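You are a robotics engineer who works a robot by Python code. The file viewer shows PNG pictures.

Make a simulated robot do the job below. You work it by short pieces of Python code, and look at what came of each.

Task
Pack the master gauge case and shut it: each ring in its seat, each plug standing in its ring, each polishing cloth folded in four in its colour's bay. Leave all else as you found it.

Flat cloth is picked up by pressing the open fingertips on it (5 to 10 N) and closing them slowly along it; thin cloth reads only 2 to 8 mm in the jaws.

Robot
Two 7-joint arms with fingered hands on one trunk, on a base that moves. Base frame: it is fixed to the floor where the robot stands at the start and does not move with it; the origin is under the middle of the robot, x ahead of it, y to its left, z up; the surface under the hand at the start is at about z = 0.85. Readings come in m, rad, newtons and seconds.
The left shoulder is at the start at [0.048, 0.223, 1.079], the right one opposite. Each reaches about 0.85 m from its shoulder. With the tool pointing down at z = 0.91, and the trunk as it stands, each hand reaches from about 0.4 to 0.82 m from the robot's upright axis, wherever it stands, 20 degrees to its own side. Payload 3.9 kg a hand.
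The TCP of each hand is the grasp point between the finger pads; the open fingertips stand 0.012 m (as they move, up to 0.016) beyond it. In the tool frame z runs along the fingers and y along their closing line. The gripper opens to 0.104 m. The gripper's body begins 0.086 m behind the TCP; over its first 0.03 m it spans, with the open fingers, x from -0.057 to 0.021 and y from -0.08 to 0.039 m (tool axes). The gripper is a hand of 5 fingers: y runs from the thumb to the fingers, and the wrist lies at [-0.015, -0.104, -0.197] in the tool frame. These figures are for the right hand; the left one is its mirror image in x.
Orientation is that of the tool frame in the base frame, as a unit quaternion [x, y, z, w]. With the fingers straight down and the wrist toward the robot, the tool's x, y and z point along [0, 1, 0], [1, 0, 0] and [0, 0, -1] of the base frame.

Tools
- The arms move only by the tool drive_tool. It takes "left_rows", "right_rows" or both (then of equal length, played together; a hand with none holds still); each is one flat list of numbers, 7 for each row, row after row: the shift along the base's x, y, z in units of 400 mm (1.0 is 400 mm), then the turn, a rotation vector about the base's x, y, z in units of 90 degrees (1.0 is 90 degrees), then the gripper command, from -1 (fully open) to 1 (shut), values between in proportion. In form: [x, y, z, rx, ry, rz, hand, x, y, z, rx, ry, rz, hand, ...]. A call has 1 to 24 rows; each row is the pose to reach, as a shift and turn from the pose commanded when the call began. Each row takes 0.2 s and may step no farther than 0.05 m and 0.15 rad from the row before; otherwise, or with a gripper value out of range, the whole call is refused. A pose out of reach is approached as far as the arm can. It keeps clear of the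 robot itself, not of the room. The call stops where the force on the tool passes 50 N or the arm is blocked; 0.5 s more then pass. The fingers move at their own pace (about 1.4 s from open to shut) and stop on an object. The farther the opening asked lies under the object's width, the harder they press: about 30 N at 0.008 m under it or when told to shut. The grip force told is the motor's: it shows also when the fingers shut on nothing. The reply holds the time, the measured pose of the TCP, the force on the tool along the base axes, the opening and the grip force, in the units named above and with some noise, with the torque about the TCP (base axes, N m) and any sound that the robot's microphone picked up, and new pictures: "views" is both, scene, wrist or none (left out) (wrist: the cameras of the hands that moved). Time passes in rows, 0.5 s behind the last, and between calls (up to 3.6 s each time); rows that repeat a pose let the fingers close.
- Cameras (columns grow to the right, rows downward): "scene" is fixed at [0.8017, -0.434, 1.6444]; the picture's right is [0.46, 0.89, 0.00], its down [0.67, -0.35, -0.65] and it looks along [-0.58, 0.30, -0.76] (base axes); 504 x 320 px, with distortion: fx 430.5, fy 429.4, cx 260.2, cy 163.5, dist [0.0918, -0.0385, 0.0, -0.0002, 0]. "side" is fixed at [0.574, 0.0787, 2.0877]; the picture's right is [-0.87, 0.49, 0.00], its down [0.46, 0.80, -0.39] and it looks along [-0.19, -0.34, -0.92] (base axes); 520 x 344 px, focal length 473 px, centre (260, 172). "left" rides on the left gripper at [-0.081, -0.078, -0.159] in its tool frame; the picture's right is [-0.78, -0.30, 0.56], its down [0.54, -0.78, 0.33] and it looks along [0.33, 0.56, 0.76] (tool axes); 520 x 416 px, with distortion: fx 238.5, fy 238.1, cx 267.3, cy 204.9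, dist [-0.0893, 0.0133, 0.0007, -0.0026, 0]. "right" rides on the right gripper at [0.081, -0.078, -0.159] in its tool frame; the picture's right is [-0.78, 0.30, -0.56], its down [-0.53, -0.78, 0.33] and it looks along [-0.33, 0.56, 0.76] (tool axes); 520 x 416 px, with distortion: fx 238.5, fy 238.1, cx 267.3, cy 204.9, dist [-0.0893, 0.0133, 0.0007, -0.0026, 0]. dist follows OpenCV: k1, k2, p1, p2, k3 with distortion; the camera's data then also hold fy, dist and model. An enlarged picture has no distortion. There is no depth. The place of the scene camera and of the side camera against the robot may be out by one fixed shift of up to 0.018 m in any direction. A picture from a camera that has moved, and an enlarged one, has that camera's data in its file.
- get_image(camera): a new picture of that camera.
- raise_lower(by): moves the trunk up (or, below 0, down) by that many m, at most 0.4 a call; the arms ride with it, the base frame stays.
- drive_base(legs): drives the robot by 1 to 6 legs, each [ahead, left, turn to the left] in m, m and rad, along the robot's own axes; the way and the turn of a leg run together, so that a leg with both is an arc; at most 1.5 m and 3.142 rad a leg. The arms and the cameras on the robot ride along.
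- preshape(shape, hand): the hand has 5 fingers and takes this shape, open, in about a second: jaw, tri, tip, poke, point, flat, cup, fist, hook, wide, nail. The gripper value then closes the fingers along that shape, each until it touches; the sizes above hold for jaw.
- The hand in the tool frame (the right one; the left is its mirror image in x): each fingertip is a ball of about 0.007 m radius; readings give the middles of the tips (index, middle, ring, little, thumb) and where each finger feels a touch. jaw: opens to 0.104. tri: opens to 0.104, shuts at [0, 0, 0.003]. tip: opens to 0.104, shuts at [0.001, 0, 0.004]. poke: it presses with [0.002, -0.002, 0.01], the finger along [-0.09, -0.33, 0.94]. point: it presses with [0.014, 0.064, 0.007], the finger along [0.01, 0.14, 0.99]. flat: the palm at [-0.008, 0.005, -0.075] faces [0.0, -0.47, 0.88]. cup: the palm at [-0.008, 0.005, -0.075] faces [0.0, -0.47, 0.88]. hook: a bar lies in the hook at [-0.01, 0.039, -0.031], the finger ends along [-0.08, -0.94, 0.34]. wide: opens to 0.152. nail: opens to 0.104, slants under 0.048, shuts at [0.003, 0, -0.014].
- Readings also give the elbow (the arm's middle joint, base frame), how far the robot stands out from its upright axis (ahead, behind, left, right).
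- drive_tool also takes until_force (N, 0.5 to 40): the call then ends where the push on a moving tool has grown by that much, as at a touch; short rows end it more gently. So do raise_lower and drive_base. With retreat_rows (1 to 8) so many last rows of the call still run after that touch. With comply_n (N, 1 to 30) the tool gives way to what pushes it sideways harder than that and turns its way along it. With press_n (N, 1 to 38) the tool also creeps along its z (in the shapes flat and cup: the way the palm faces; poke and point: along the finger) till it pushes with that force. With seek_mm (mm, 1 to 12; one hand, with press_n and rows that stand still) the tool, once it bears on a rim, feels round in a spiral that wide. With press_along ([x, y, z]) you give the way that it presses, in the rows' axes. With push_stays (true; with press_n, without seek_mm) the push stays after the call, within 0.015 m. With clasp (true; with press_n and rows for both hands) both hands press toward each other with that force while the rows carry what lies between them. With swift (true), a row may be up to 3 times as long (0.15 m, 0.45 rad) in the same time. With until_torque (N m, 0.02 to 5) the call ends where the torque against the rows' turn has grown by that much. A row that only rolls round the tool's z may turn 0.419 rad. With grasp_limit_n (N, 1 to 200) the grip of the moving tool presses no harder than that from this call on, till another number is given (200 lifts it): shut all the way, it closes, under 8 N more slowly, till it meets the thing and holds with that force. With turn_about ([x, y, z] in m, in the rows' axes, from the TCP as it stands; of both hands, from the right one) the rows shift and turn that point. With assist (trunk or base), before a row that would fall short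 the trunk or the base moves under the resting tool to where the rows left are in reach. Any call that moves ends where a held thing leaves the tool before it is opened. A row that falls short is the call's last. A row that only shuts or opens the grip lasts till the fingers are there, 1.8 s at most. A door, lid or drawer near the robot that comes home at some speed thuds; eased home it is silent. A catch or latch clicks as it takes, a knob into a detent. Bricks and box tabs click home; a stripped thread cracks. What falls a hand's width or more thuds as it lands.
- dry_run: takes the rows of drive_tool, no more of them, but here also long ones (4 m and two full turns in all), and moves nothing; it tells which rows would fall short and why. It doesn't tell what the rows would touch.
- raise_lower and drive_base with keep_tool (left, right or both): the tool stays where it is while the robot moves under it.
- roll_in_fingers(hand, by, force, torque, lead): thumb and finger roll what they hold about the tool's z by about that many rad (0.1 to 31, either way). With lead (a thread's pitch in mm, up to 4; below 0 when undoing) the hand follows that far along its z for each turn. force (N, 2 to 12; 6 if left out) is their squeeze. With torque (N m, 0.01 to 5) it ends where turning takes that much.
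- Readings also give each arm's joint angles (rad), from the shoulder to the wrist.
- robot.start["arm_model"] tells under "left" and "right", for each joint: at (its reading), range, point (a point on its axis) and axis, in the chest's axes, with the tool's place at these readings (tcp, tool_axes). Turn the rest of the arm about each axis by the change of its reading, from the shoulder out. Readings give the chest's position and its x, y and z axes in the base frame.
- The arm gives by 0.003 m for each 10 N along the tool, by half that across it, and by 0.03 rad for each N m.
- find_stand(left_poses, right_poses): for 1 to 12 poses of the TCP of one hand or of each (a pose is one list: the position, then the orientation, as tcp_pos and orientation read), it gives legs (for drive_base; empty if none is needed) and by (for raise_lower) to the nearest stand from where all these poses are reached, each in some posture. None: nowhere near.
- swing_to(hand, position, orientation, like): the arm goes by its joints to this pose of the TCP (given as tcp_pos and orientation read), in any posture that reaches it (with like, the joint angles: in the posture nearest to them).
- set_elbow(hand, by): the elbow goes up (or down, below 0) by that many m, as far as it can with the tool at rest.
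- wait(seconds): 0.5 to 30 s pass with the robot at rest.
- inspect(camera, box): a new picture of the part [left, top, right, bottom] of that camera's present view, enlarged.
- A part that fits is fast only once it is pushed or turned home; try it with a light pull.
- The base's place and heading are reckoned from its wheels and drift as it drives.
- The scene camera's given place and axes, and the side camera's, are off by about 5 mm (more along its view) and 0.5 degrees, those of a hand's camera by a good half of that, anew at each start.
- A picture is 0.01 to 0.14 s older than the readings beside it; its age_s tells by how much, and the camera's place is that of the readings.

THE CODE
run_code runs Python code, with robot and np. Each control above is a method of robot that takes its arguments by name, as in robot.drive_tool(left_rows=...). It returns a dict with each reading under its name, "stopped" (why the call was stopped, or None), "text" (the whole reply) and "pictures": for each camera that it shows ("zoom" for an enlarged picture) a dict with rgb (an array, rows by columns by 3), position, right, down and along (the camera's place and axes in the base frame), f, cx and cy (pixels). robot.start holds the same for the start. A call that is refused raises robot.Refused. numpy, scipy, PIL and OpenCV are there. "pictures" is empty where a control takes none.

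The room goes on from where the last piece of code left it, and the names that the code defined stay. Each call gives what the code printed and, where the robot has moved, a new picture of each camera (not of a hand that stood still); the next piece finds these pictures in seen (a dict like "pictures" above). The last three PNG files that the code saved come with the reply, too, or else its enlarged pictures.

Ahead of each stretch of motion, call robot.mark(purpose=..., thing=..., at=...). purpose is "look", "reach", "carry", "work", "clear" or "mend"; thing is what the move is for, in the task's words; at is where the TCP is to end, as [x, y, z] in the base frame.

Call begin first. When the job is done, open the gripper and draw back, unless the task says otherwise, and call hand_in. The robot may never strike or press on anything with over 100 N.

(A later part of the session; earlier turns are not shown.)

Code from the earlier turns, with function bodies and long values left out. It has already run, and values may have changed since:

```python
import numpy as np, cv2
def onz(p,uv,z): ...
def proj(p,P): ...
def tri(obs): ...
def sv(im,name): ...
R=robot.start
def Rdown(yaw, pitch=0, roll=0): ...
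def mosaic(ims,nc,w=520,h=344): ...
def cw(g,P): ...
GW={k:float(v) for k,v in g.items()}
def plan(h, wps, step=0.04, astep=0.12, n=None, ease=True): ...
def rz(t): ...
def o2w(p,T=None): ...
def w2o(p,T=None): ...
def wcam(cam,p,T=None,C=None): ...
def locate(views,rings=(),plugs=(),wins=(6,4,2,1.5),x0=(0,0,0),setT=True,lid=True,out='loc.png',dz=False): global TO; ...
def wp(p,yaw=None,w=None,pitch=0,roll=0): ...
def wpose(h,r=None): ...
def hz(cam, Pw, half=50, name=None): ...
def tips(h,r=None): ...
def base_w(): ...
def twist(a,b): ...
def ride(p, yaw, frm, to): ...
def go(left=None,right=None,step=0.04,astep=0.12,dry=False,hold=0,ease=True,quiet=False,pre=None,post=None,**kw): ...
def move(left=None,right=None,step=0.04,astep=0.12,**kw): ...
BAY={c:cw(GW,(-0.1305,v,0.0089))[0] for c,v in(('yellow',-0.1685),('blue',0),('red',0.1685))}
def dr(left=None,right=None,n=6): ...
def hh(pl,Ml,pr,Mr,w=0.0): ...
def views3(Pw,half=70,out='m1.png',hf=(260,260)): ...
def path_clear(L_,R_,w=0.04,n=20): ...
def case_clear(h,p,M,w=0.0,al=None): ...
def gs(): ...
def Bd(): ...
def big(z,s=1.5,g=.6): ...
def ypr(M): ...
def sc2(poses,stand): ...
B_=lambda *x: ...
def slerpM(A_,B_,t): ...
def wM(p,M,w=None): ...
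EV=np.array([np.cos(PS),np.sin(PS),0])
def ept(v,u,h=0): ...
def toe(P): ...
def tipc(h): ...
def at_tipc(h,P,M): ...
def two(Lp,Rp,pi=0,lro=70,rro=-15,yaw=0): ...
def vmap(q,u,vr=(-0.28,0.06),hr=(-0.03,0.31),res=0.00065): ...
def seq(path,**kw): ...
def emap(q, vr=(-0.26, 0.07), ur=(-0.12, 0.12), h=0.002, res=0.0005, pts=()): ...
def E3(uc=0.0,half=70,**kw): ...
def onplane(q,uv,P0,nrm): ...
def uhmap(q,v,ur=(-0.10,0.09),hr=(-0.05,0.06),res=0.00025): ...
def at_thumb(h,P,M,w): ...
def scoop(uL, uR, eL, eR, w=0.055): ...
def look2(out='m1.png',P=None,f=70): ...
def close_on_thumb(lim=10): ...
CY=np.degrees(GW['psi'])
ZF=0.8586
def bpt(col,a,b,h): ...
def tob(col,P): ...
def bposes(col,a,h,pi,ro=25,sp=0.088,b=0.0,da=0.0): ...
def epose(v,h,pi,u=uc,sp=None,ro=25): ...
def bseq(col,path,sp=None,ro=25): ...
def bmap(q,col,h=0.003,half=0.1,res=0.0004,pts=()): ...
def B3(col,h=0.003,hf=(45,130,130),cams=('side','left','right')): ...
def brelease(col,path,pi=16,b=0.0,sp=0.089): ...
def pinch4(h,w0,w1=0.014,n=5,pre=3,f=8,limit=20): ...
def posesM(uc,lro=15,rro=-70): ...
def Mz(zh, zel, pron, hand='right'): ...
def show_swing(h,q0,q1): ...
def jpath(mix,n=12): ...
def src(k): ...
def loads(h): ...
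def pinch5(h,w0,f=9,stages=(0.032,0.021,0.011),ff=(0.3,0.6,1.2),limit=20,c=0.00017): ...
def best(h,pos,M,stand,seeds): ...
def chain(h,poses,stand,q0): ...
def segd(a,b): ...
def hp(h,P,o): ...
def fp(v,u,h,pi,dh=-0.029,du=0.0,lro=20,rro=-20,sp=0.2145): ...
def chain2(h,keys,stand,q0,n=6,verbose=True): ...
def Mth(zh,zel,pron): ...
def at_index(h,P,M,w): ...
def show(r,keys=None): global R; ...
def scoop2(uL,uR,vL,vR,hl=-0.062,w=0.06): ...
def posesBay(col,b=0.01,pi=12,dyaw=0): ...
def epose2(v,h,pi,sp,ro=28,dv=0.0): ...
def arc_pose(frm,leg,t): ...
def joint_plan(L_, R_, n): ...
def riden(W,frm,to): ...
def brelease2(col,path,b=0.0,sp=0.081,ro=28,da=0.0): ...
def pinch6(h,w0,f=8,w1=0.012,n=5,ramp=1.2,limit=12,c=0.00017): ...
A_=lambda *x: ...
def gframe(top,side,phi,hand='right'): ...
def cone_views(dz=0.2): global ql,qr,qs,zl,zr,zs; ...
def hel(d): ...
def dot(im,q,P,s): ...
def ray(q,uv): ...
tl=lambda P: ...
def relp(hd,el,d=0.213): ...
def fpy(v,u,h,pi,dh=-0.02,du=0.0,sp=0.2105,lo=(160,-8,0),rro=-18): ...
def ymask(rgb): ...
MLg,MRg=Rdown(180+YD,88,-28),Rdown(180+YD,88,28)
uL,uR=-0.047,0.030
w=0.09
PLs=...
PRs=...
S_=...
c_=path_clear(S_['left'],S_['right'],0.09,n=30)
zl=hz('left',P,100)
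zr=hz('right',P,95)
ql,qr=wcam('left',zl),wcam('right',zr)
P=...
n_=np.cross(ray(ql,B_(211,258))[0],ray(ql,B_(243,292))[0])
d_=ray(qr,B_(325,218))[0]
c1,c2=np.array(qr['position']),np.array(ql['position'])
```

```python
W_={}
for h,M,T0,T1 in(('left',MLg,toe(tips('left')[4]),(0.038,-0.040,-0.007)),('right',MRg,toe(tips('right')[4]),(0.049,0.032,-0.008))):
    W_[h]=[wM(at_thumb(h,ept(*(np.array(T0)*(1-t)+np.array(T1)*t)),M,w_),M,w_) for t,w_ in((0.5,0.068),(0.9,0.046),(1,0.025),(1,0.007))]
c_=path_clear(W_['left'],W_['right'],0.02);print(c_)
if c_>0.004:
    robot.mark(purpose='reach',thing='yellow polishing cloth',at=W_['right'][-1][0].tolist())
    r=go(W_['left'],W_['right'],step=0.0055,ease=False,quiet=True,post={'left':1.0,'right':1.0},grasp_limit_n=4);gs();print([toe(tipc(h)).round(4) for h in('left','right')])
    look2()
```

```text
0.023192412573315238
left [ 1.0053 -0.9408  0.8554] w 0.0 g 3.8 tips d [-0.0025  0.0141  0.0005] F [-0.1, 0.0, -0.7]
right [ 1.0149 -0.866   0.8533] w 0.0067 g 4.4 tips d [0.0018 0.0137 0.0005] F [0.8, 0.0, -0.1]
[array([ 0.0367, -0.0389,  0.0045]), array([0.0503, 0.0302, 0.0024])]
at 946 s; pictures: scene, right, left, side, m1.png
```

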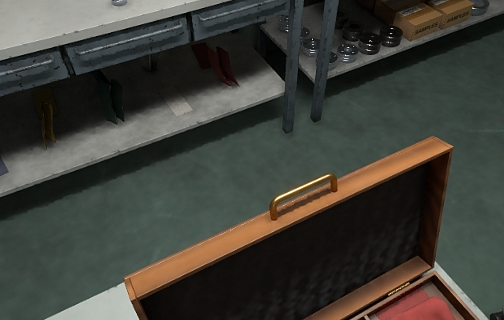

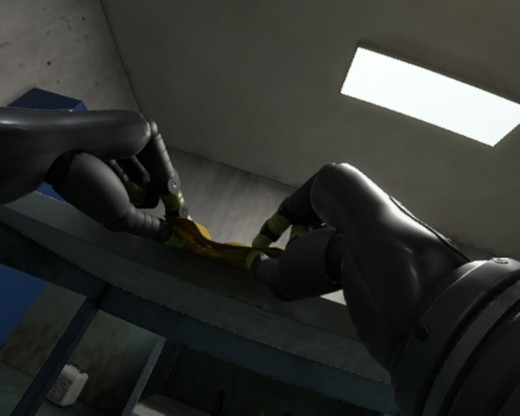

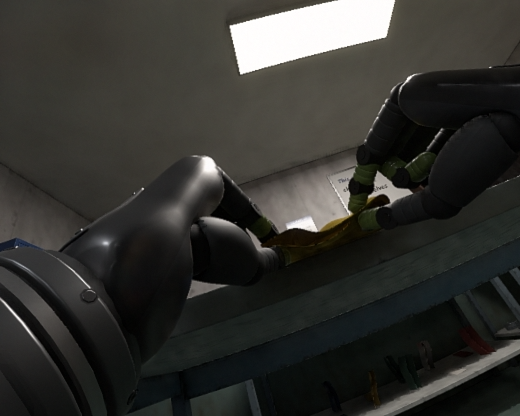

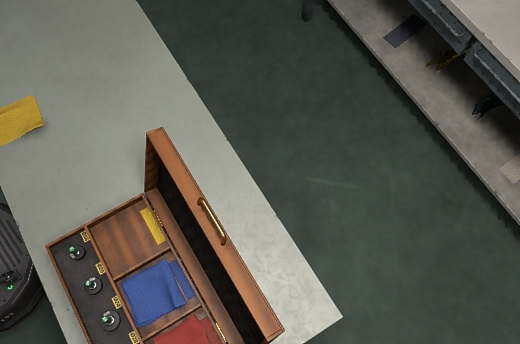

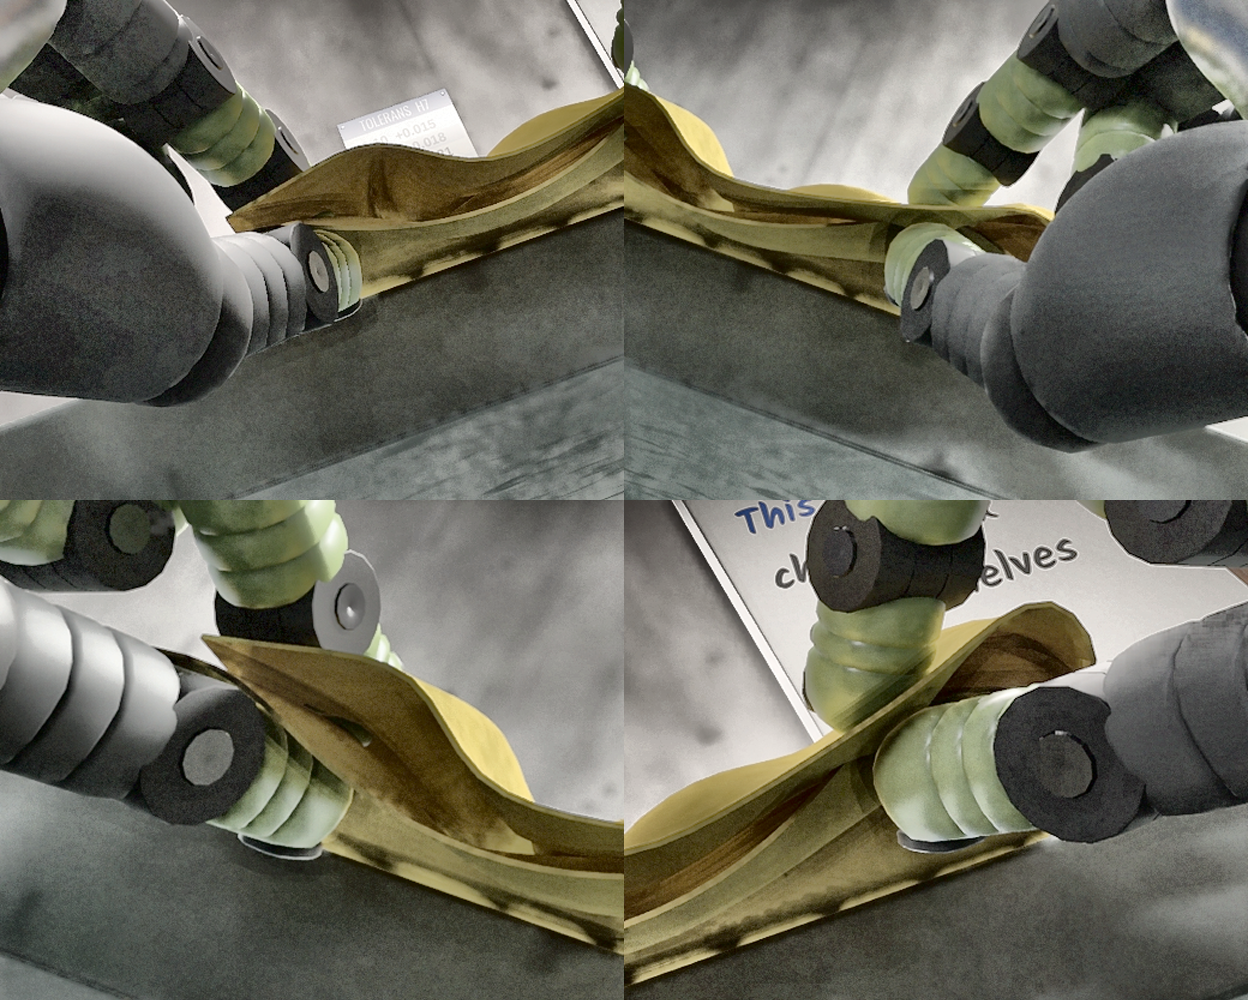

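```python
SP2=0.0715
for ro in(28,30,32):
    for pi in(10,):
        for a,h,w in((0.038,0.033,0.0),(0.044,0.034,0.014),(0.056,0.044,0.016),(0.072,0.07,0.022),(-0.06,0.12,0)):
            o=bposes('yellow',a,h,pi,ro=ro,sp=SP2,b=0.006);print(ro,a,h,np.array([case_clear(k,*o[k],w) for k in o]).round(3).tolist(),round(hh(*o['left'],*o['right'],w),3))
P=posesBay('yellow');res=[]
for bx in(1.19,1.22,1.25,1.28):
    for by in (-0.62,-0.57,-0.52):
        if np.hypot(bx-1.41,by+0.17)<0.36: continue
        for hdg in(160,168,176):
            a=sc2(P,(bx,by,hdg,1.265));res.append((min(a[3],(0.632-a[1])*8,a[2]*5)-100*a[0],(bx,by,hdg),a))
res.sort(key=lambda t:-t[0])
for r_ in res[:8]:print(np.round(r_[0],2),r_[1],np.round(r_[2],3))
```

```text
28 0.038 0.033 [[0.014, 0.017, 0.1], [0.014, 0.014, 0.1]] 0.022
28 0.044 0.034 [[0.009, 0.01, 0.103], [0.009, 0.009, 0.103]] 0.022
28 0.056 0.044 [[0.011, 0.006, 0.117], [0.011, 0.006, 0.117]] 0.022
28 0.072 0.07 [[0.033, 0.015, 0.137], [0.033, 0.015, 0.137]] 0.022
28 -0.06 0.12 [[0.088, 0.145, 0.028], [0.088, 0.145, 0.028]] 0.022
30 0.038 0.033 [[0.014, 0.017, 0.1], [0.014, 0.013, 0.1]] 0.035
30 0.044 0.034 [[0.009, 0.01, 0.103], [0.009, 0.009, 0.103]] 0.035
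30 0.056 0.044 [[0.011, 0.006, 0.117], [0.011, 0.006, 0.117]] 0.035
30 0.072 0.07 [[0.033, 0.014, 0.137], [0.033, 0.015, 0.137]] 0.035
30 -0.06 0.12 [[0.088, 0.145, 0.028], [0.088, 0.144, 0.027]] 0.035
32 0.038 0.033 [[0.013, 0.017, 0.099], [0.013, 0.013, 0.099]] 0.049
32 0.044 0.034 [[0.008, 0.01, 0.103], [0.008, 0.008, 0.103]] 0.049
32 0.056 0.044 [[0.011, 0.006, 0.117], [0.011, 0.005, 0.117]] 0.049
32 0.072 0.07 [[0.033, 0.014, 0.137], [0.033, 0.014, 0.137]] 0.049
32 -0.06 0.12 [[0.088, 0.145, 0.028], [0.088, 0.144, 0.026]] 0.049
0.49 (1.28, -0.52, 176) [0.    0.544 0.111 0.5  ]
0.42 (1.25, -0.52, 176) [0.    0.518 0.111 0.42 ]
0.42 (1.28, -0.52, 168) [0.    0.559 0.127 0.43 ]
0.41 (1.28, -0.62, 168) [0.    0.579 0.098 0.44 ]
0.41 (1.25, -0.57, 176) [0.    0.543 0.096 0.42 ]
0.41 (1.28, -0.57, 168) [0.    0.567 0.112 0.42 ]
0.39 (1.28, -0.57, 176) [0.    0.567 0.096 0.4  ]
0.35 (1.25, -0.62, 168) [0.    0.551 0.097 0.36 ]
at 946 s; pictures: none, as the robot has not moved
```

```python
frm=base_w();to=np.array([1.27,-0.545,np.radians(174-360)]);RO=29;SP2=0.0715
uc=(toe(tipc('left'))[1]+toe(tipc('right'))[1])/2
o=bposes('yellow',0.062,0.318,12,ro=RO,sp=SP2,b=0.006)
W_=[epose2(0.030,0.04,80,0.0695,ro=RO,dv=0.012),epose2(-0.018,0.13,55,0.0705,ro=RO,dv=0.005),epose2(-0.085,0.24,32,0.0715,ro=RO)]
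fin=[];PP={};mid_=[]
for i,(k,s) in enumerate((('left',-1),('right',1))):
    p_,y_=ride(o[k][0],180+CY,frm,to);fin.append(wp(p_,y_,None,12,s*RO));PP[k]=(p_,Rdown(y_,12,s*RO));print(toe(p_).round(3),y_)
    mid_.append((w2o(o2w(W_[2][i][0])*0.55+p_*0.45+[0,0,0.022]),slerpM(W_[2][i][1],fin[i][1],0.45),None))
L_=[w[0] for w in W_]+[mid_[0],fin[0]];R_=[w[1] for w in W_]+[mid_[1],fin[1]]
L2,R2=joint_plan(L_,R_,14);a=plan('left',L2,n=24);b=plan('right',R2,n=24);print(np.linalg.norm(a[0]-b[0],axis=1).round(3),path_clear(L2,R2,0.0),dr(L2,R2,n=20))
leg=twist(frm,to);print(leg)
for t in np.linspace(0,1,6):
    b_=arc_pose(frm,leg,t);c_=[]
    for k in PP:
        p_,_=ride(PP[k][0],0,b_,frm);c_.append((p_[:2].round(3).tolist(),case_clear(k,p_,rz(b_[2]-frm[2])@PP[k][1])[2]))
    print(b_.round(3),c_)
```

```text
[-0.127  0.063  0.329] 197.24573903084823
[-0.148  0.135  0.329] 197.24573903084823
[0.076 0.076 0.076 0.076 0.076 0.076 0.076 0.076 0.076 0.076 0.076 0.077
 0.077 0.077 0.077 0.077 0.077 0.076 0.075 0.075 0.074 0.074 0.074 0.074] 0.025727895489604496 every row is in reach
[0.07597296159124213, -0.2900324696380664, -0.2750000977911573]
[ 1.355 -0.831 -2.971] [([0.835, -0.84], np.float64(0.454)), ([0.813, -0.769], np.float64(0.318))]
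[ 1.332 -0.776 -3.026] [([0.812, -0.756], np.float64(0.375)), ([0.794, -0.684], np.float64(0.255))]
[ 1.312 -0.72  -3.081] [([0.794, -0.671], np.float64(0.303)), ([0.78, -0.598], np.float64(0.206))]
[ 1.295 -0.662 -3.136] [([0.78, -0.586], np.float64(0.242)), ([0.77, -0.512], np.float64(0.191))]
[ 1.281 -0.604 -3.191] [([0.771, -0.499], np.float64(0.205)), ([0.765, -0.425], np.float64(0.192))]
[ 1.27  -0.545 -3.246] [([0.767, -0.412], np.float64(0.198)), ([0.765, -0.338], np.float64(0.198))]
at 946 s; pictures: scene, side
```

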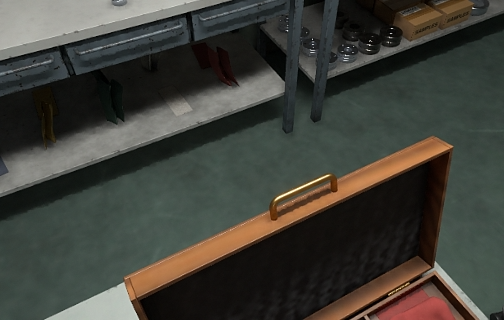

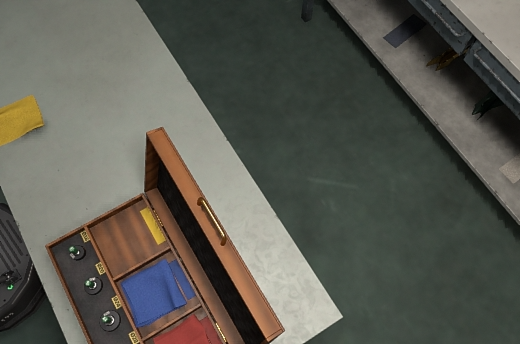

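```python
robot.mark(purpose='carry',thing='yellow polishing cloth',at=w2o(o['right'][0]).tolist())
r=move(L2,R2,step=0.022,astep=0.09,quiet=True,grasp_limit_n=5);gs();print(R['left_joint angles'],R['right_joint angles'],np.linalg.norm(tipc('left')-tipc('right')))
views3(tipc('right')+[0.02,-0.03,-0.12],half=70,hf=(260,260))
path=[(0.058,0.006,0.275,12,0,0),(0.070,0.006,0.242,12,0,0),(0.012,0.006,0.19,12,0,0),(-0.06,0.006,0.121,12,0,0),(-0.003,0.006,0.078,11,0,0),(0.038,0.006,0.033,10,0,0),(0.07,0.006,0.072,6,0,0)]
L_,R_=bseq('yellow',path,sp=SP2,ro=RO)
print(dr(riden(L_,base_w(),to),riden(R_,base_w(),to),n=24))
```

```text
left [ 0.8345 -0.8396  1.1788] w 0.0 g 5.7 tips d [-0.0025  0.0141  0.0005] F [-0.6, 0.4, 0.1]
right [ 0.8119 -0.768   1.1809] w 0.0051 g 4.9 tips d [0.0002 0.0138 0.0007] F [0.0, 0.0, -0.2]
[1.901, 0.318, -1.765, 1.836, 0.864, -1.096, 2.049] [0.934, 0.721, -0.469, 1.899, 1.094, -1.314, 0.742] 0.0703058818076378
every row is in reach
at 952 s; pictures: scene, right, left, side, m1.png
```

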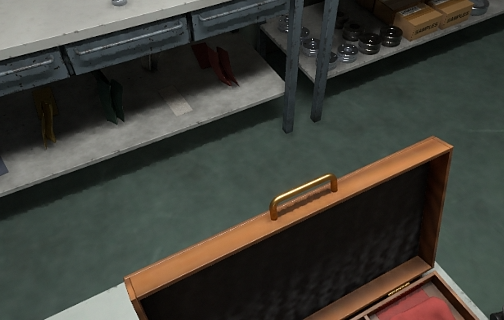

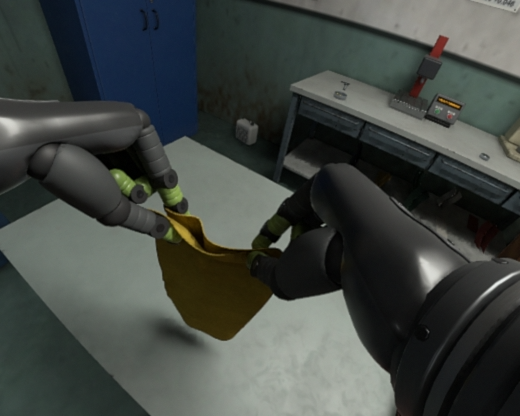

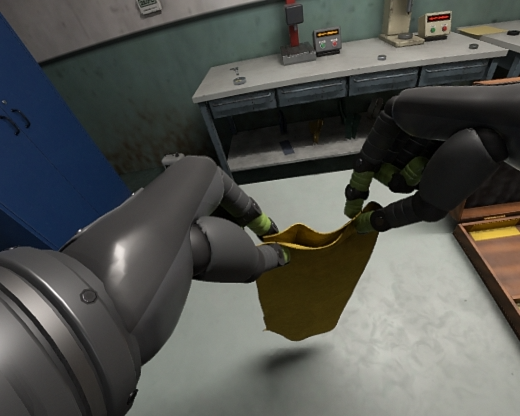

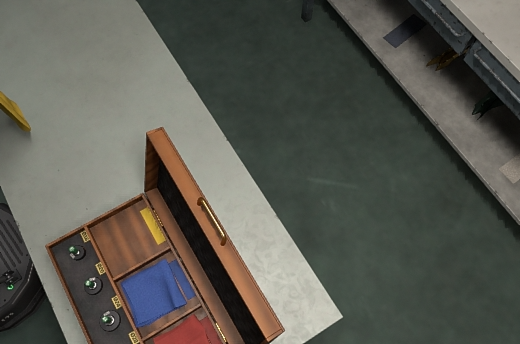

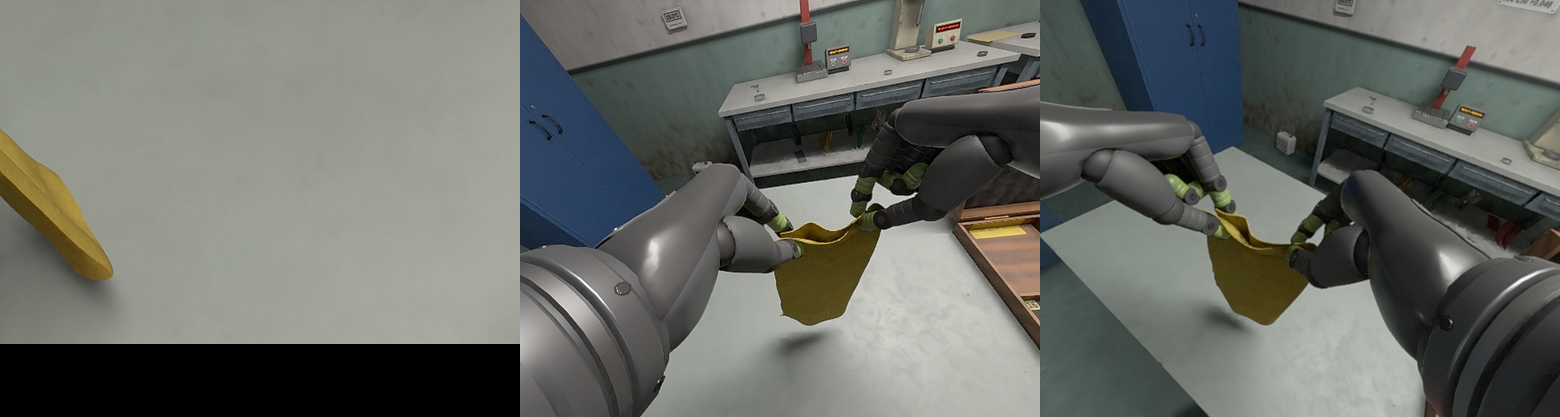

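```python
r=show(robot.drive_base(legs=[twist(base_w(),to)]));print(Bd());gs()
pL=robot.get_image(camera='left')['pictures']['left'];pR=robot.get_image(camera='right')['pictures']['right']
x=locate([('left',pL),('right',pR)],wins=(12,8,4,2,1.5))
print([tob('yellow',tipc(h)).round(4) for h in('left','right')],[ypr(wpose(h)[1]) for h in('left','right')])
P=bpt('yellow',0.06,0.0,0.09)
zl=hz('left',P,75);zr=hz('right',P,75);ql,qr=wcam('left',zl),wcam('right',zr)
sv(mosaic([big(zl,1.5,.45),big(zr,1.5,.45)],2,w=780,h=624),'m1.png');print(zl['rgb'].shape,zr['rgb'].shape)
```

```text
(np.float64(1.2708721297986063), np.float64(-0.5500510657011027), np.float64(173.24454315004675))
left [ 0.7676 -0.4175  1.1798] w 0.0 g 4.7 tips d [-0.0025  0.0141  0.0005] F [-0.7, 0.4, 0.3]
right [ 0.7678 -0.3417  1.1818] w 0.0038 g 4.7 tips d [0.0002 0.0138 0.0007] F [1.4, -1.6, 0.5]
fit n=1176 med=0.46 inl=0.84 [-0.0008 -0.0021  0.005 ]
TO [-0.0775 -0.0598  0.0537] robot in world [ 1.27   -0.5521] 3.0287
[array([ 0.0617, -0.0379,  0.3175]), array([0.0639, 0.033 , 0.321 ])] [(np.float64(181.0), np.float64(12.0), np.float64(-29.0)), (np.float64(181.4), np.float64(11.8), np.float64(29.0))]
(417, 520, 3) (417, 520, 3)
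at 956 s; pictures: scene, right, left, side, loc.png, m1.png
```

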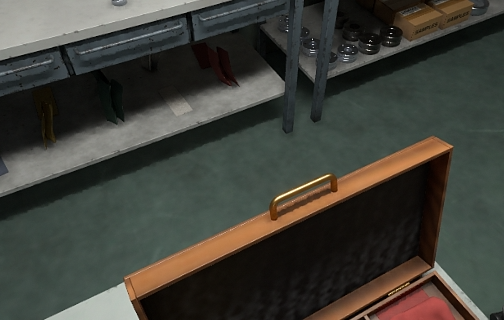

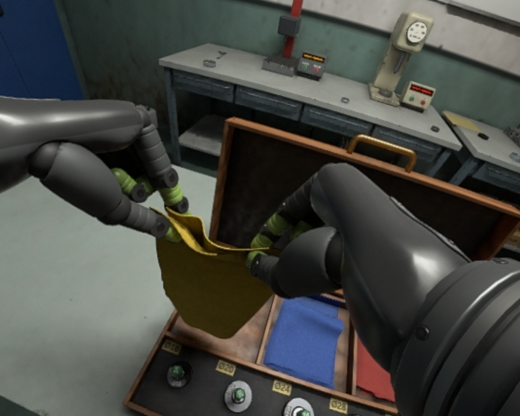

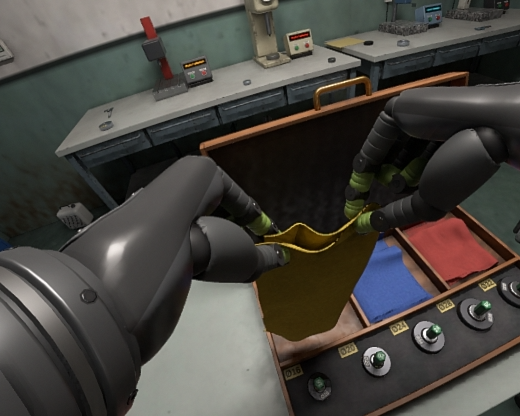

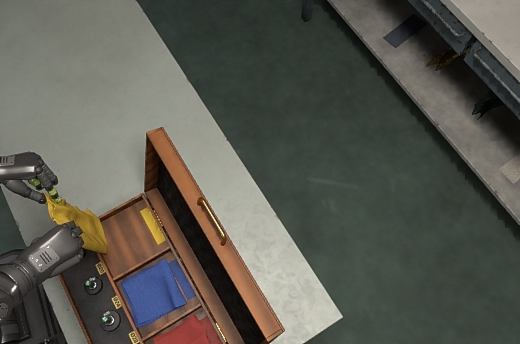

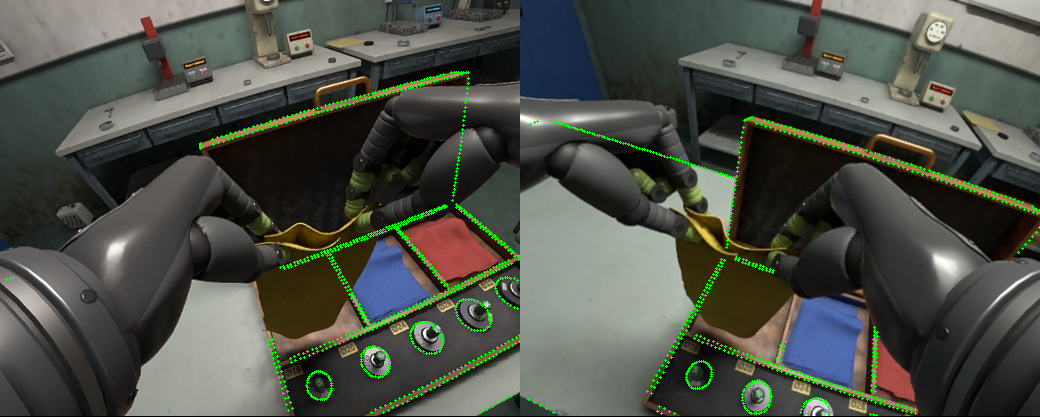

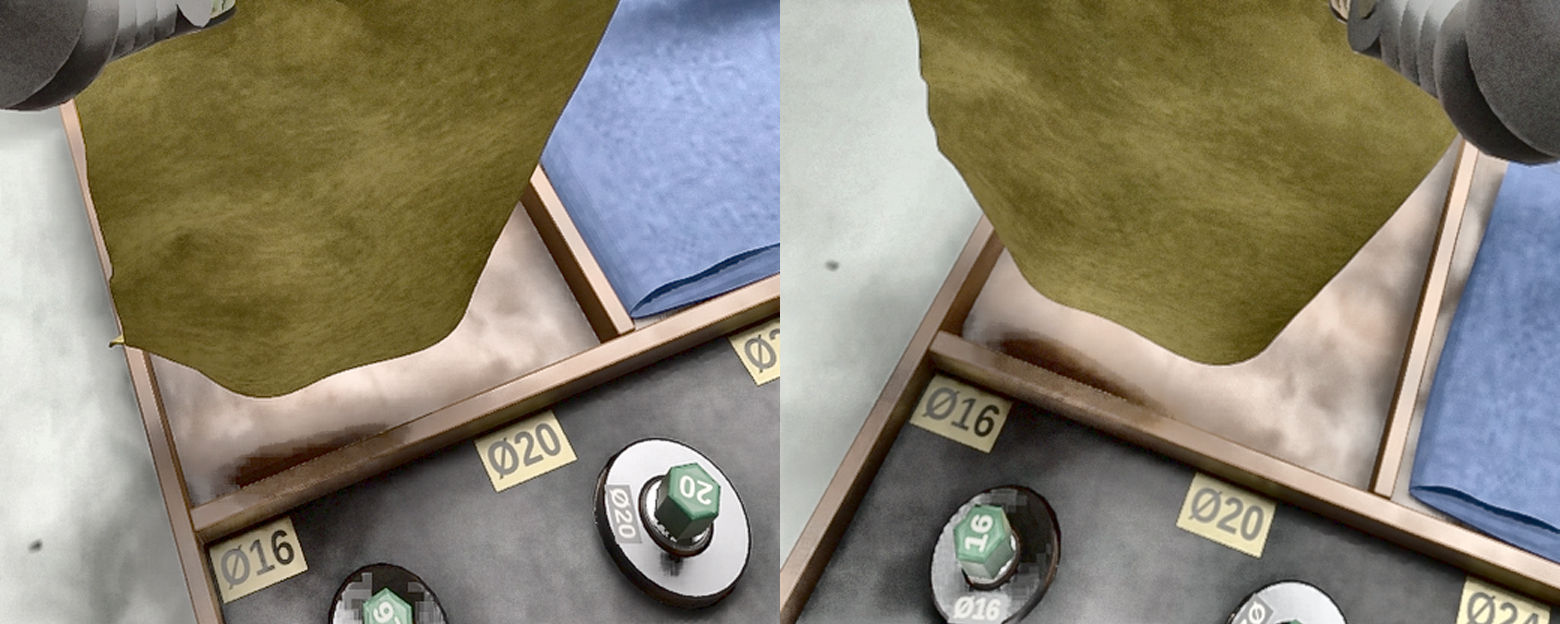

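```python
zs=hz('side',bpt('yellow',0.06,0.0,0.13),48);qs=wcam('side',zs);sv(big(zs,2,.6),'m1.png')
for nm,a,b in(('right end',(455,332),(480,350)),('wave',(270,397),(285,305)),('mid',(370,363),(370,340))):
    P,e=tri([(ql,B_(*a)),(qr,B_(*b))]);print(nm,tob('yellow',P).round(4),e,(proj(qs,P)[0]*2).round())
for h_ in(0.07,0.09,0.11):
    P=onz(ql,B_(112,345),ZF+h_);print(h_,tob('yellow',P).round(3),(proj(qs,P)[0]*2).round())
```

```text
right end [0.0598 0.0262 0.0424] [0.0053, 0.0053] [690. 539.]
wave [ 0.0637 -0.0425  0.0462] [0.0003, 0.0003] [550. 301.]
mid [ 0.0693 -0.008   0.0634] [0.0007, 0.0007] [565. 416.]
0.07 [ 0.038 -0.088  0.07 ] [540.  62.]
0.09 [ 0.045 -0.086  0.09 ] [489.  57.]
0.11 [ 0.052 -0.084  0.11 ] [436.  51.]
at 956 s; pictures: m1.png
```

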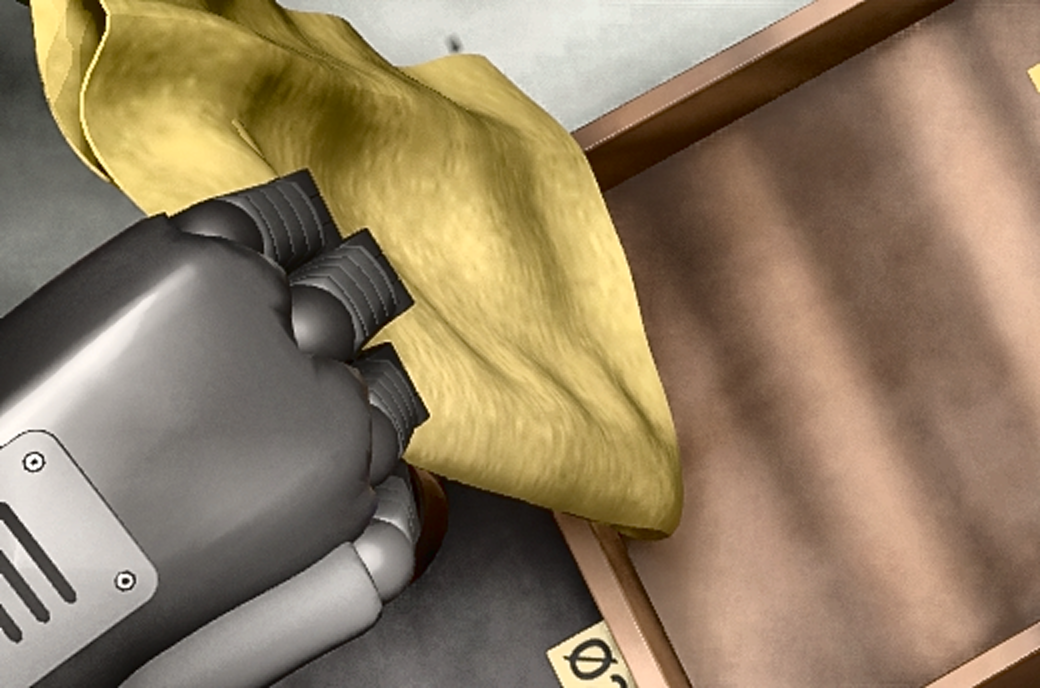

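```python
S2=lambda *x:np.array(x)/2.
for nm,obs in(('fold end',[(ql,B_(461,322)),(qr,B_(487,347)),(qs,S2(674,533))]),('fold end L',[(ql,B_(461,322)),(qs,S2(674,533))]),('fold end R',[(qr,B_(487,347)),(qs,S2(674,533))]),('left far corner',[(ql,B_(111,345)),(qs,S2(485,56))])):
    P,e=tri(obs);print(nm,tob('yellow',P).round(4),e)
print(BAY['yellow'],GW)
print([tob('yellow',cw(GW,*p)).round(4) for p in((GW['ub']+0.007,-GW['vh']+0.007,0),(GW['ud']-0.0035,-GW['vb']-0.0035,0))] if 'cw' in globals() else '')
```

```text
fold end [0.0608 0.0278 0.0541] [0.0052, 0.0049, 0.0007]
fold end L [0.063  0.0267 0.0489] [0.0022, 0.0022]
fold end R [0.0587 0.0298 0.0629] [0.0007, 0.0007]
left far corner [ 0.0455 -0.0858  0.0914] [0.0001, 0.0001]
[ 0.70369464 -0.38270498  0.85861892] {'X': 0.8297709149623558, 'Y': -0.21086996785484927, 'psi': 0.025994830236840145, 'zt': 0.849718923273249, 'uf': 0.06372312042138221, 'ub': -0.2178612579330947, 'vh': 0.2560934805030809, 'ud': -0.04617873947612799, 'vb': 0.08423120532549537, 'hw': 0.03540688827385802, 'hf': 0.01710316545871686, 'sp': 0.09970473727708268, 'al': 1.8300257205243264, 'hl': 0.03988889547830646, 'hu': -0.22143247510973835, 'hz': 0.035051556137897025, 't': 0.006272723966762863, 'tf': 0.11602750848967056, 'tn': -0.5009479894033523, 'tl': 0.2930805029397194, 'tpsi': -0.0006634830286484406, 'tr': -1.153, 'tr_ok': True}
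Traceback (most recent call last):
  File "code421", line 5, in <module>
    print([tob('yellow',cw(GW,*p)).round(4) for p in((GW['ub']+0.007,-GW['vh']+0.007,0),(GW['ud']-0.0035,-GW['vb']-0.0035,0))] if 'cw' in globals() else '')
                        ~~^^^^^^^
TypeError: cw() takes 2 positional arguments but 4 were given
at 956 s; pictures: none, as the robot has not moved
```

```python
SP2=0.071
L_,R_=bseq('yellow',[(0.060,0.008,0.295,12,0.006,0),(0.058,0.0115,0.262,12,0.0075,0)],sp=SP2,ro=RO)
print(path_clear(L_,R_,0.0))
robot.mark(purpose='work',thing='yellow polishing cloth',at=R_[-1][0].tolist())
r=move(L_,R_,step=0.011,quiet=True);gs();print([tob('yellow',tipc(h)).round(4) for h in('left','right')])
P=bpt('yellow',0.06,0.0,0.035)
zl=hz('left',P,75);zr=hz('right',P,75);zs=hz('side',P+[0,0,0.02],42);ql,qr,qs=wcam('left',zl),wcam('right',zr),wcam('side',zs)
sv(mosaic([big(zl,1.5,.45),big(zr,1.5,.45)],2,w=780,h=624),'m1.png');sv(big(zs,2,.6),'m2.png')
```

```text
0.030236089122291046
left [ 0.7625 -0.4048  1.1193] w 0.0 g 4.9 tips d [-0.0025  0.0141  0.0005] F [0.1, 0.4, 0.4]
right [ 0.7591 -0.3279  1.1268] w 0.0038 g 4.7 tips d [0.0002 0.0138 0.0007] F [-0.4, -0.3, -0.3]
[array([ 0.0585, -0.0206,  0.257 ]), array([0.0574, 0.0515, 0.266 ])]
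at 958 s; pictures: scene, right, left, side, m1.png, m2.png
```

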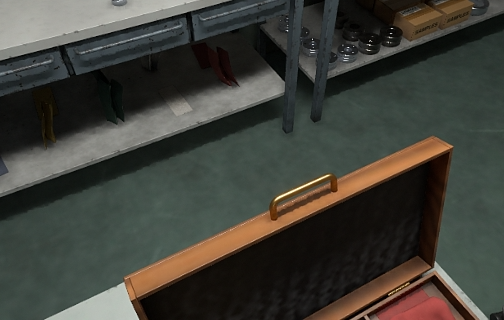

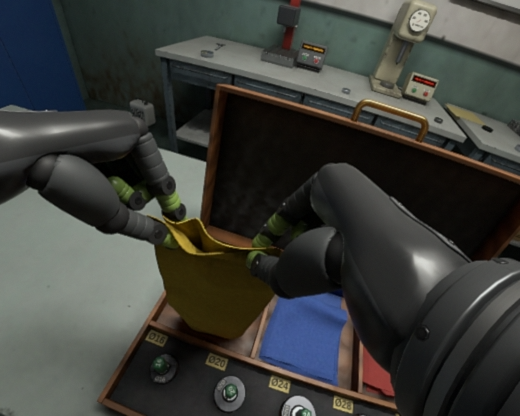

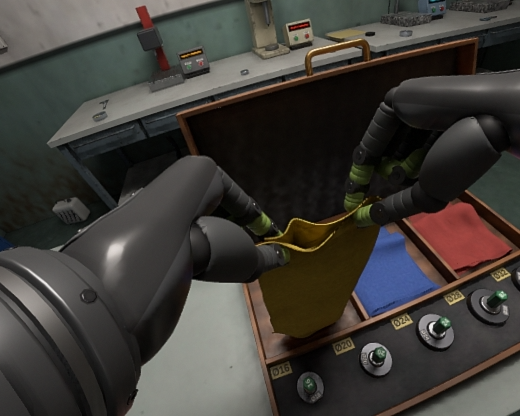

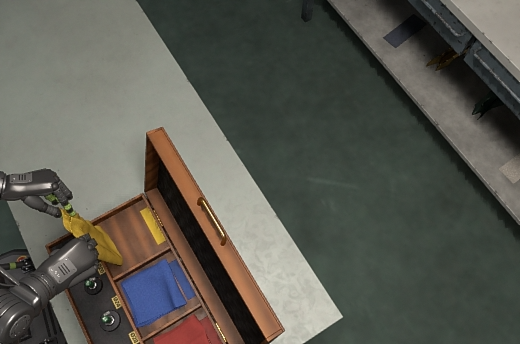

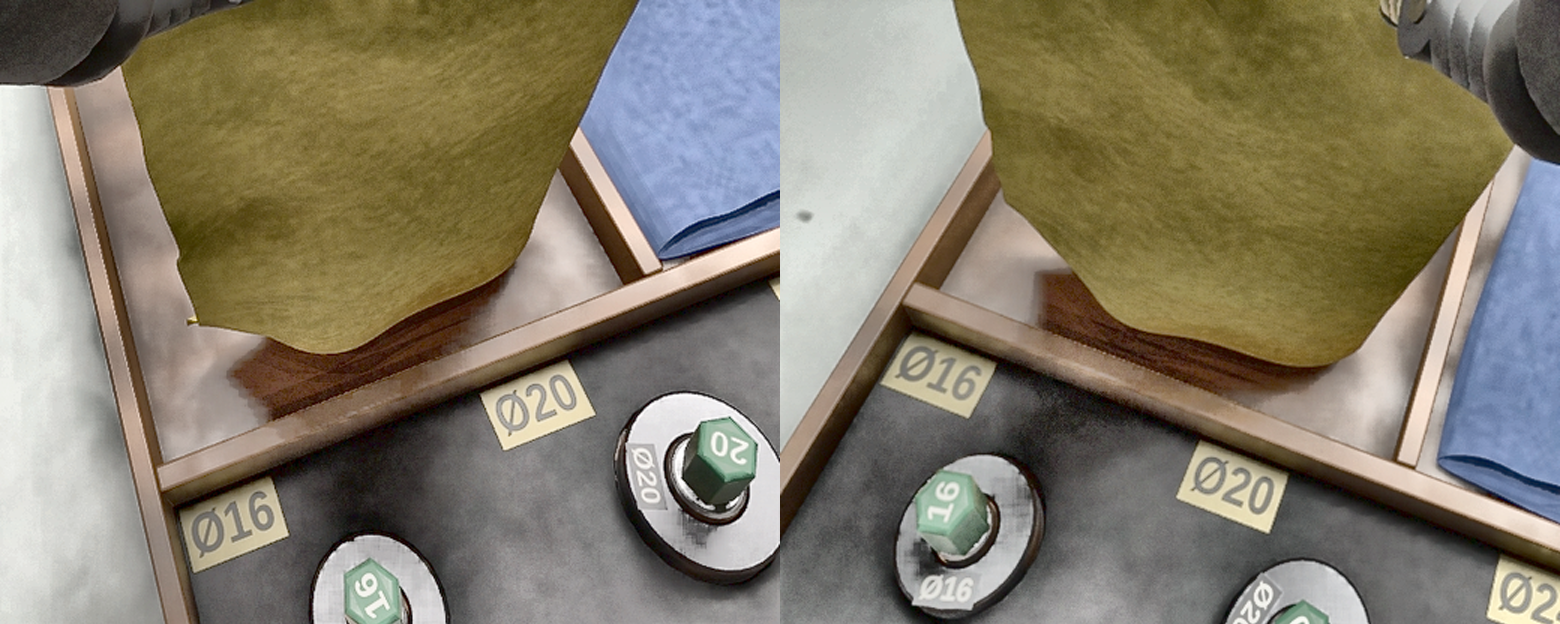

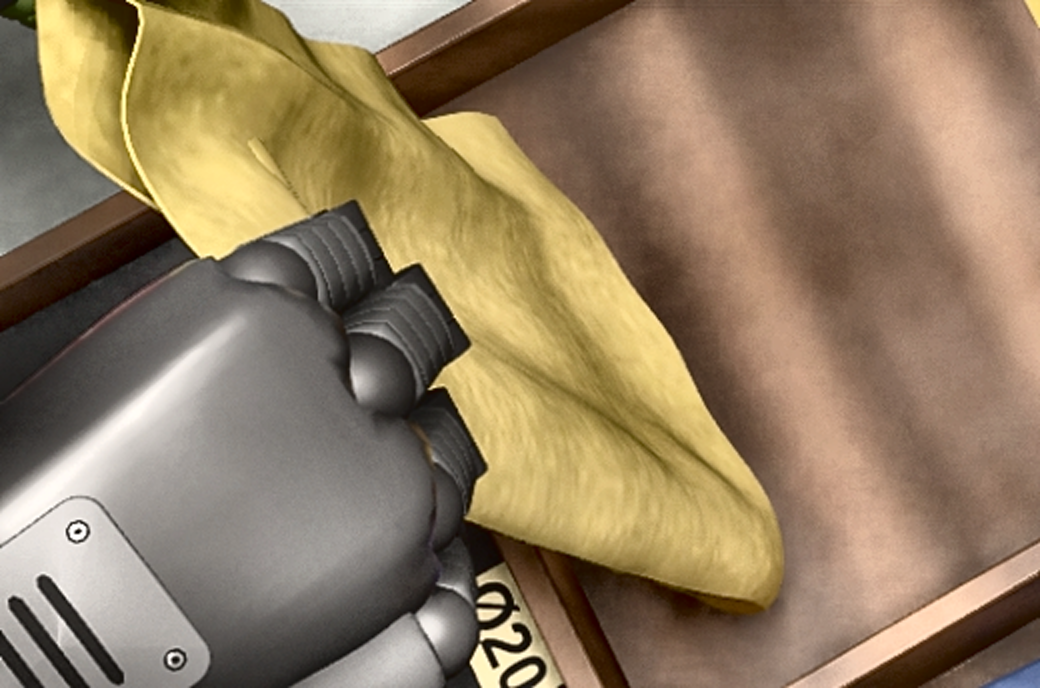

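```python
P,e=tri([(ql,B_(189,322)),(qs,S2(497,117))]);print(tob('yellow',P).round(4),e,tob('yellow',onz(qs,S2(778,585),ZF+0.038)).round(4),tob('yellow',onz(ql,B_(515,262),ZF+0.038)).round(4))
b_=0.009
L_,R_=bseq('yellow',[(0.062,b_,0.248,12,0.0075,-0.002),(0.068,b_,0.238,12,0.0075,-0.004),(0.067,b_,0.229,12,0.0075,-0.004),(0.04,b_,0.213,12,0.0075,-0.003),(0.008,b_,0.182,12,0.0075,-0.002),(-0.058,b_,0.116,12,0.0075,0)],sp=SP2,ro=RO)
robot.mark(purpose='work',thing='yellow polishing cloth',at=R_[-1][0].tolist())
r=move(L_,R_,step=0.013,quiet=True);gs();print([tob('yellow',tipc(h)).round(4) for h in('left','right')],R['left_joint angles'],R['right_joint angles'])
Q=B3('yellow',hf=(45,150,150))
```

```text
[ 0.0481 -0.0582  0.0348] [0.001, 0.001] [0.0399 0.0654 0.038 ] [0.0655 0.0434 0.038 ]
left [ 0.6478 -0.4143  0.9743] w 0.0 g 5.1 tips d [-0.0032  0.0144  0.0007] F [0.0, 0.5, 0.9]
right [ 0.6441 -0.3388  0.9807] w 0.0038 g 5.3 tips d [0.0002 0.0138 0.0007] F [1.3, -0.5, -0.2]
[array([-0.0562, -0.0275,  0.1119]), array([-0.0578,  0.0436,  0.1199])] [1.496, 0.164, -1.951, 1.25, 0.511, -0.675, 2.08] [0.808, 0.468, -0.595, 1.26, 1.04, -0.843, 0.257]
at 963 s; pictures: scene, right, left, side, m1.png, m2.png
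```

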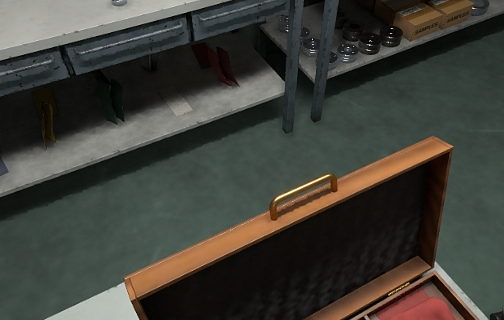

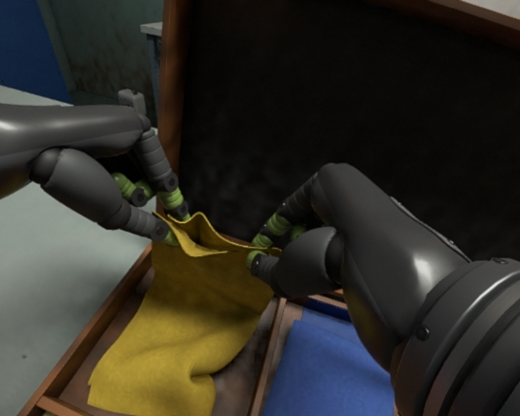

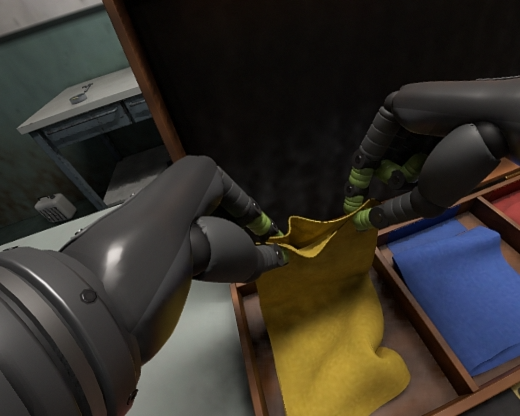

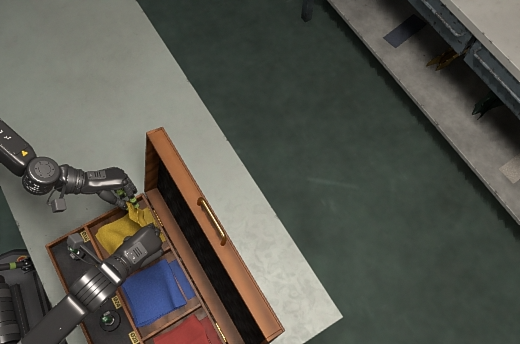

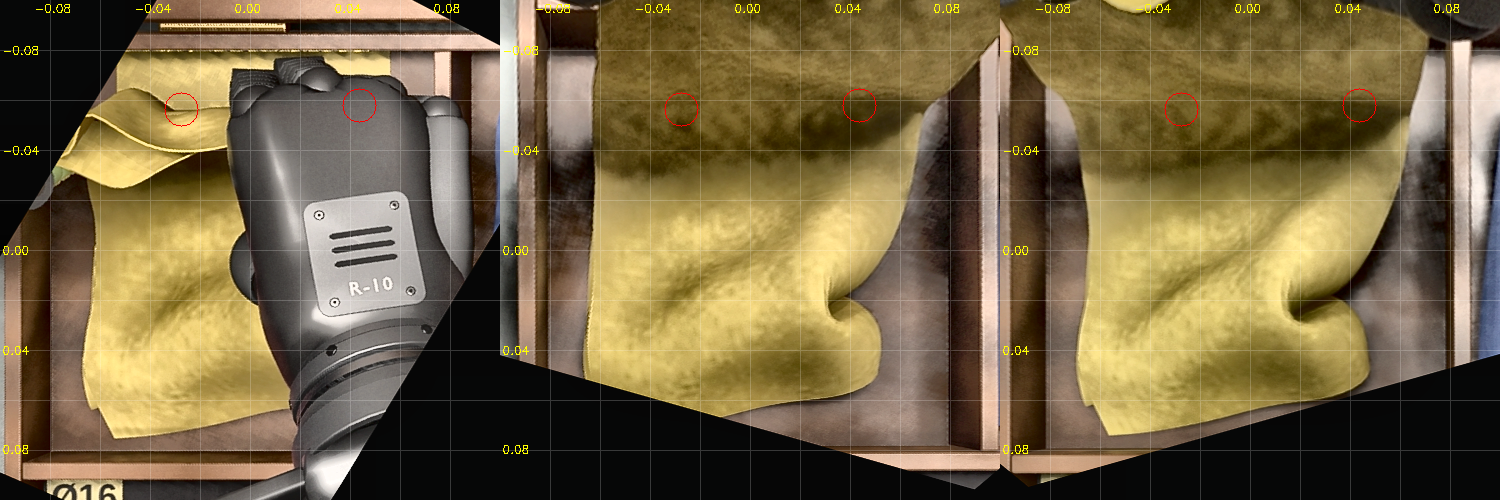

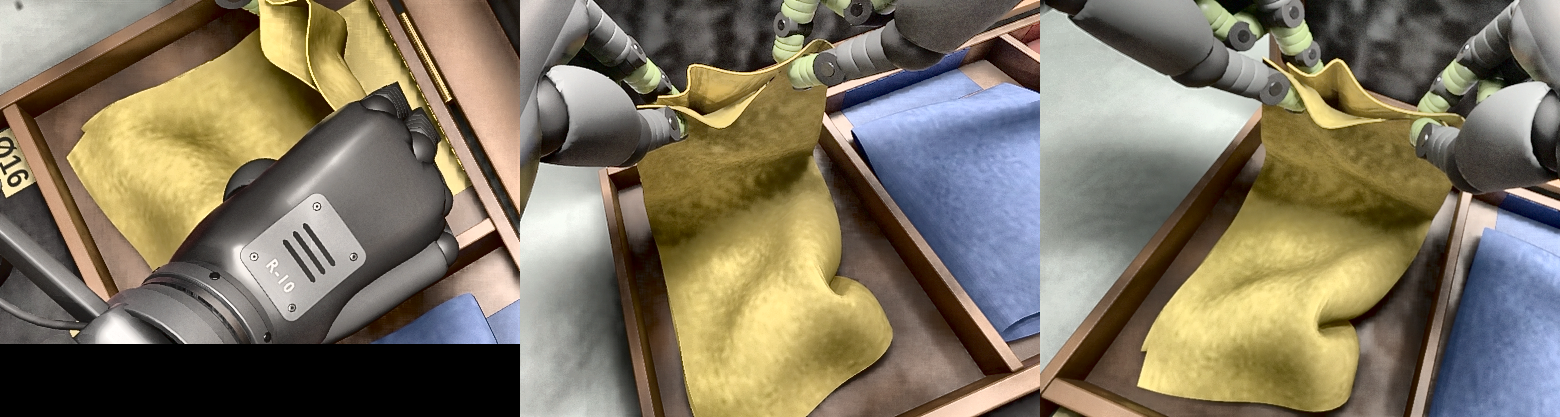

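```python
L_,R_=bseq('yellow',[(-0.015,0.008,0.175,12,0.011,0),(0.035,0.005,0.222,12,0.014,0.002),(0.064,0.003,0.254,12,0.015,0.003)],sp=0.069,ro=RO)
print(path_clear(L_,R_,0.0))
robot.mark(purpose='mend',thing='yellow polishing cloth',at=R_[-1][0].tolist())
r=move(L_,R_,step=0.016,quiet=True);gs();print([tob('yellow',tipc(h)).round(4) for h in('left','right')])
P=bpt('yellow',0.06,0.0,0.025)
zl=hz('left',P,70);zr=hz('right',P,70);zs=hz('side',P+[0,0,0.02],42);ql,qr,qs=wcam('left',zl),wcam('right',zr),wcam('side',zs)
sv(mosaic([big(zl,1.5,.45),big(zr,1.5,.45)],2,w=780,h=624),'m1.png');sv(big(zs,2,.6),'m2.png')
look2('m3.png')
```

```text
0.027929596351169858
left [ 0.764  -0.4143  1.1078] w 0.0 g 4.7 tips d [-0.0032  0.0144  0.0007] F [-0.4, -0.7, 0.1]
right [ 0.7667 -0.3404  1.1207] w 0.0038 g 4.9 tips d [0.0002 0.0138 0.0007] F [-0.2, 0.6, 0.0]
[array([ 0.0599, -0.0304,  0.2454]), array([0.0647, 0.0388, 0.2599])]
at 970 s; pictures: scene, right, left, side, m1.png, m2.png, m3.png
```

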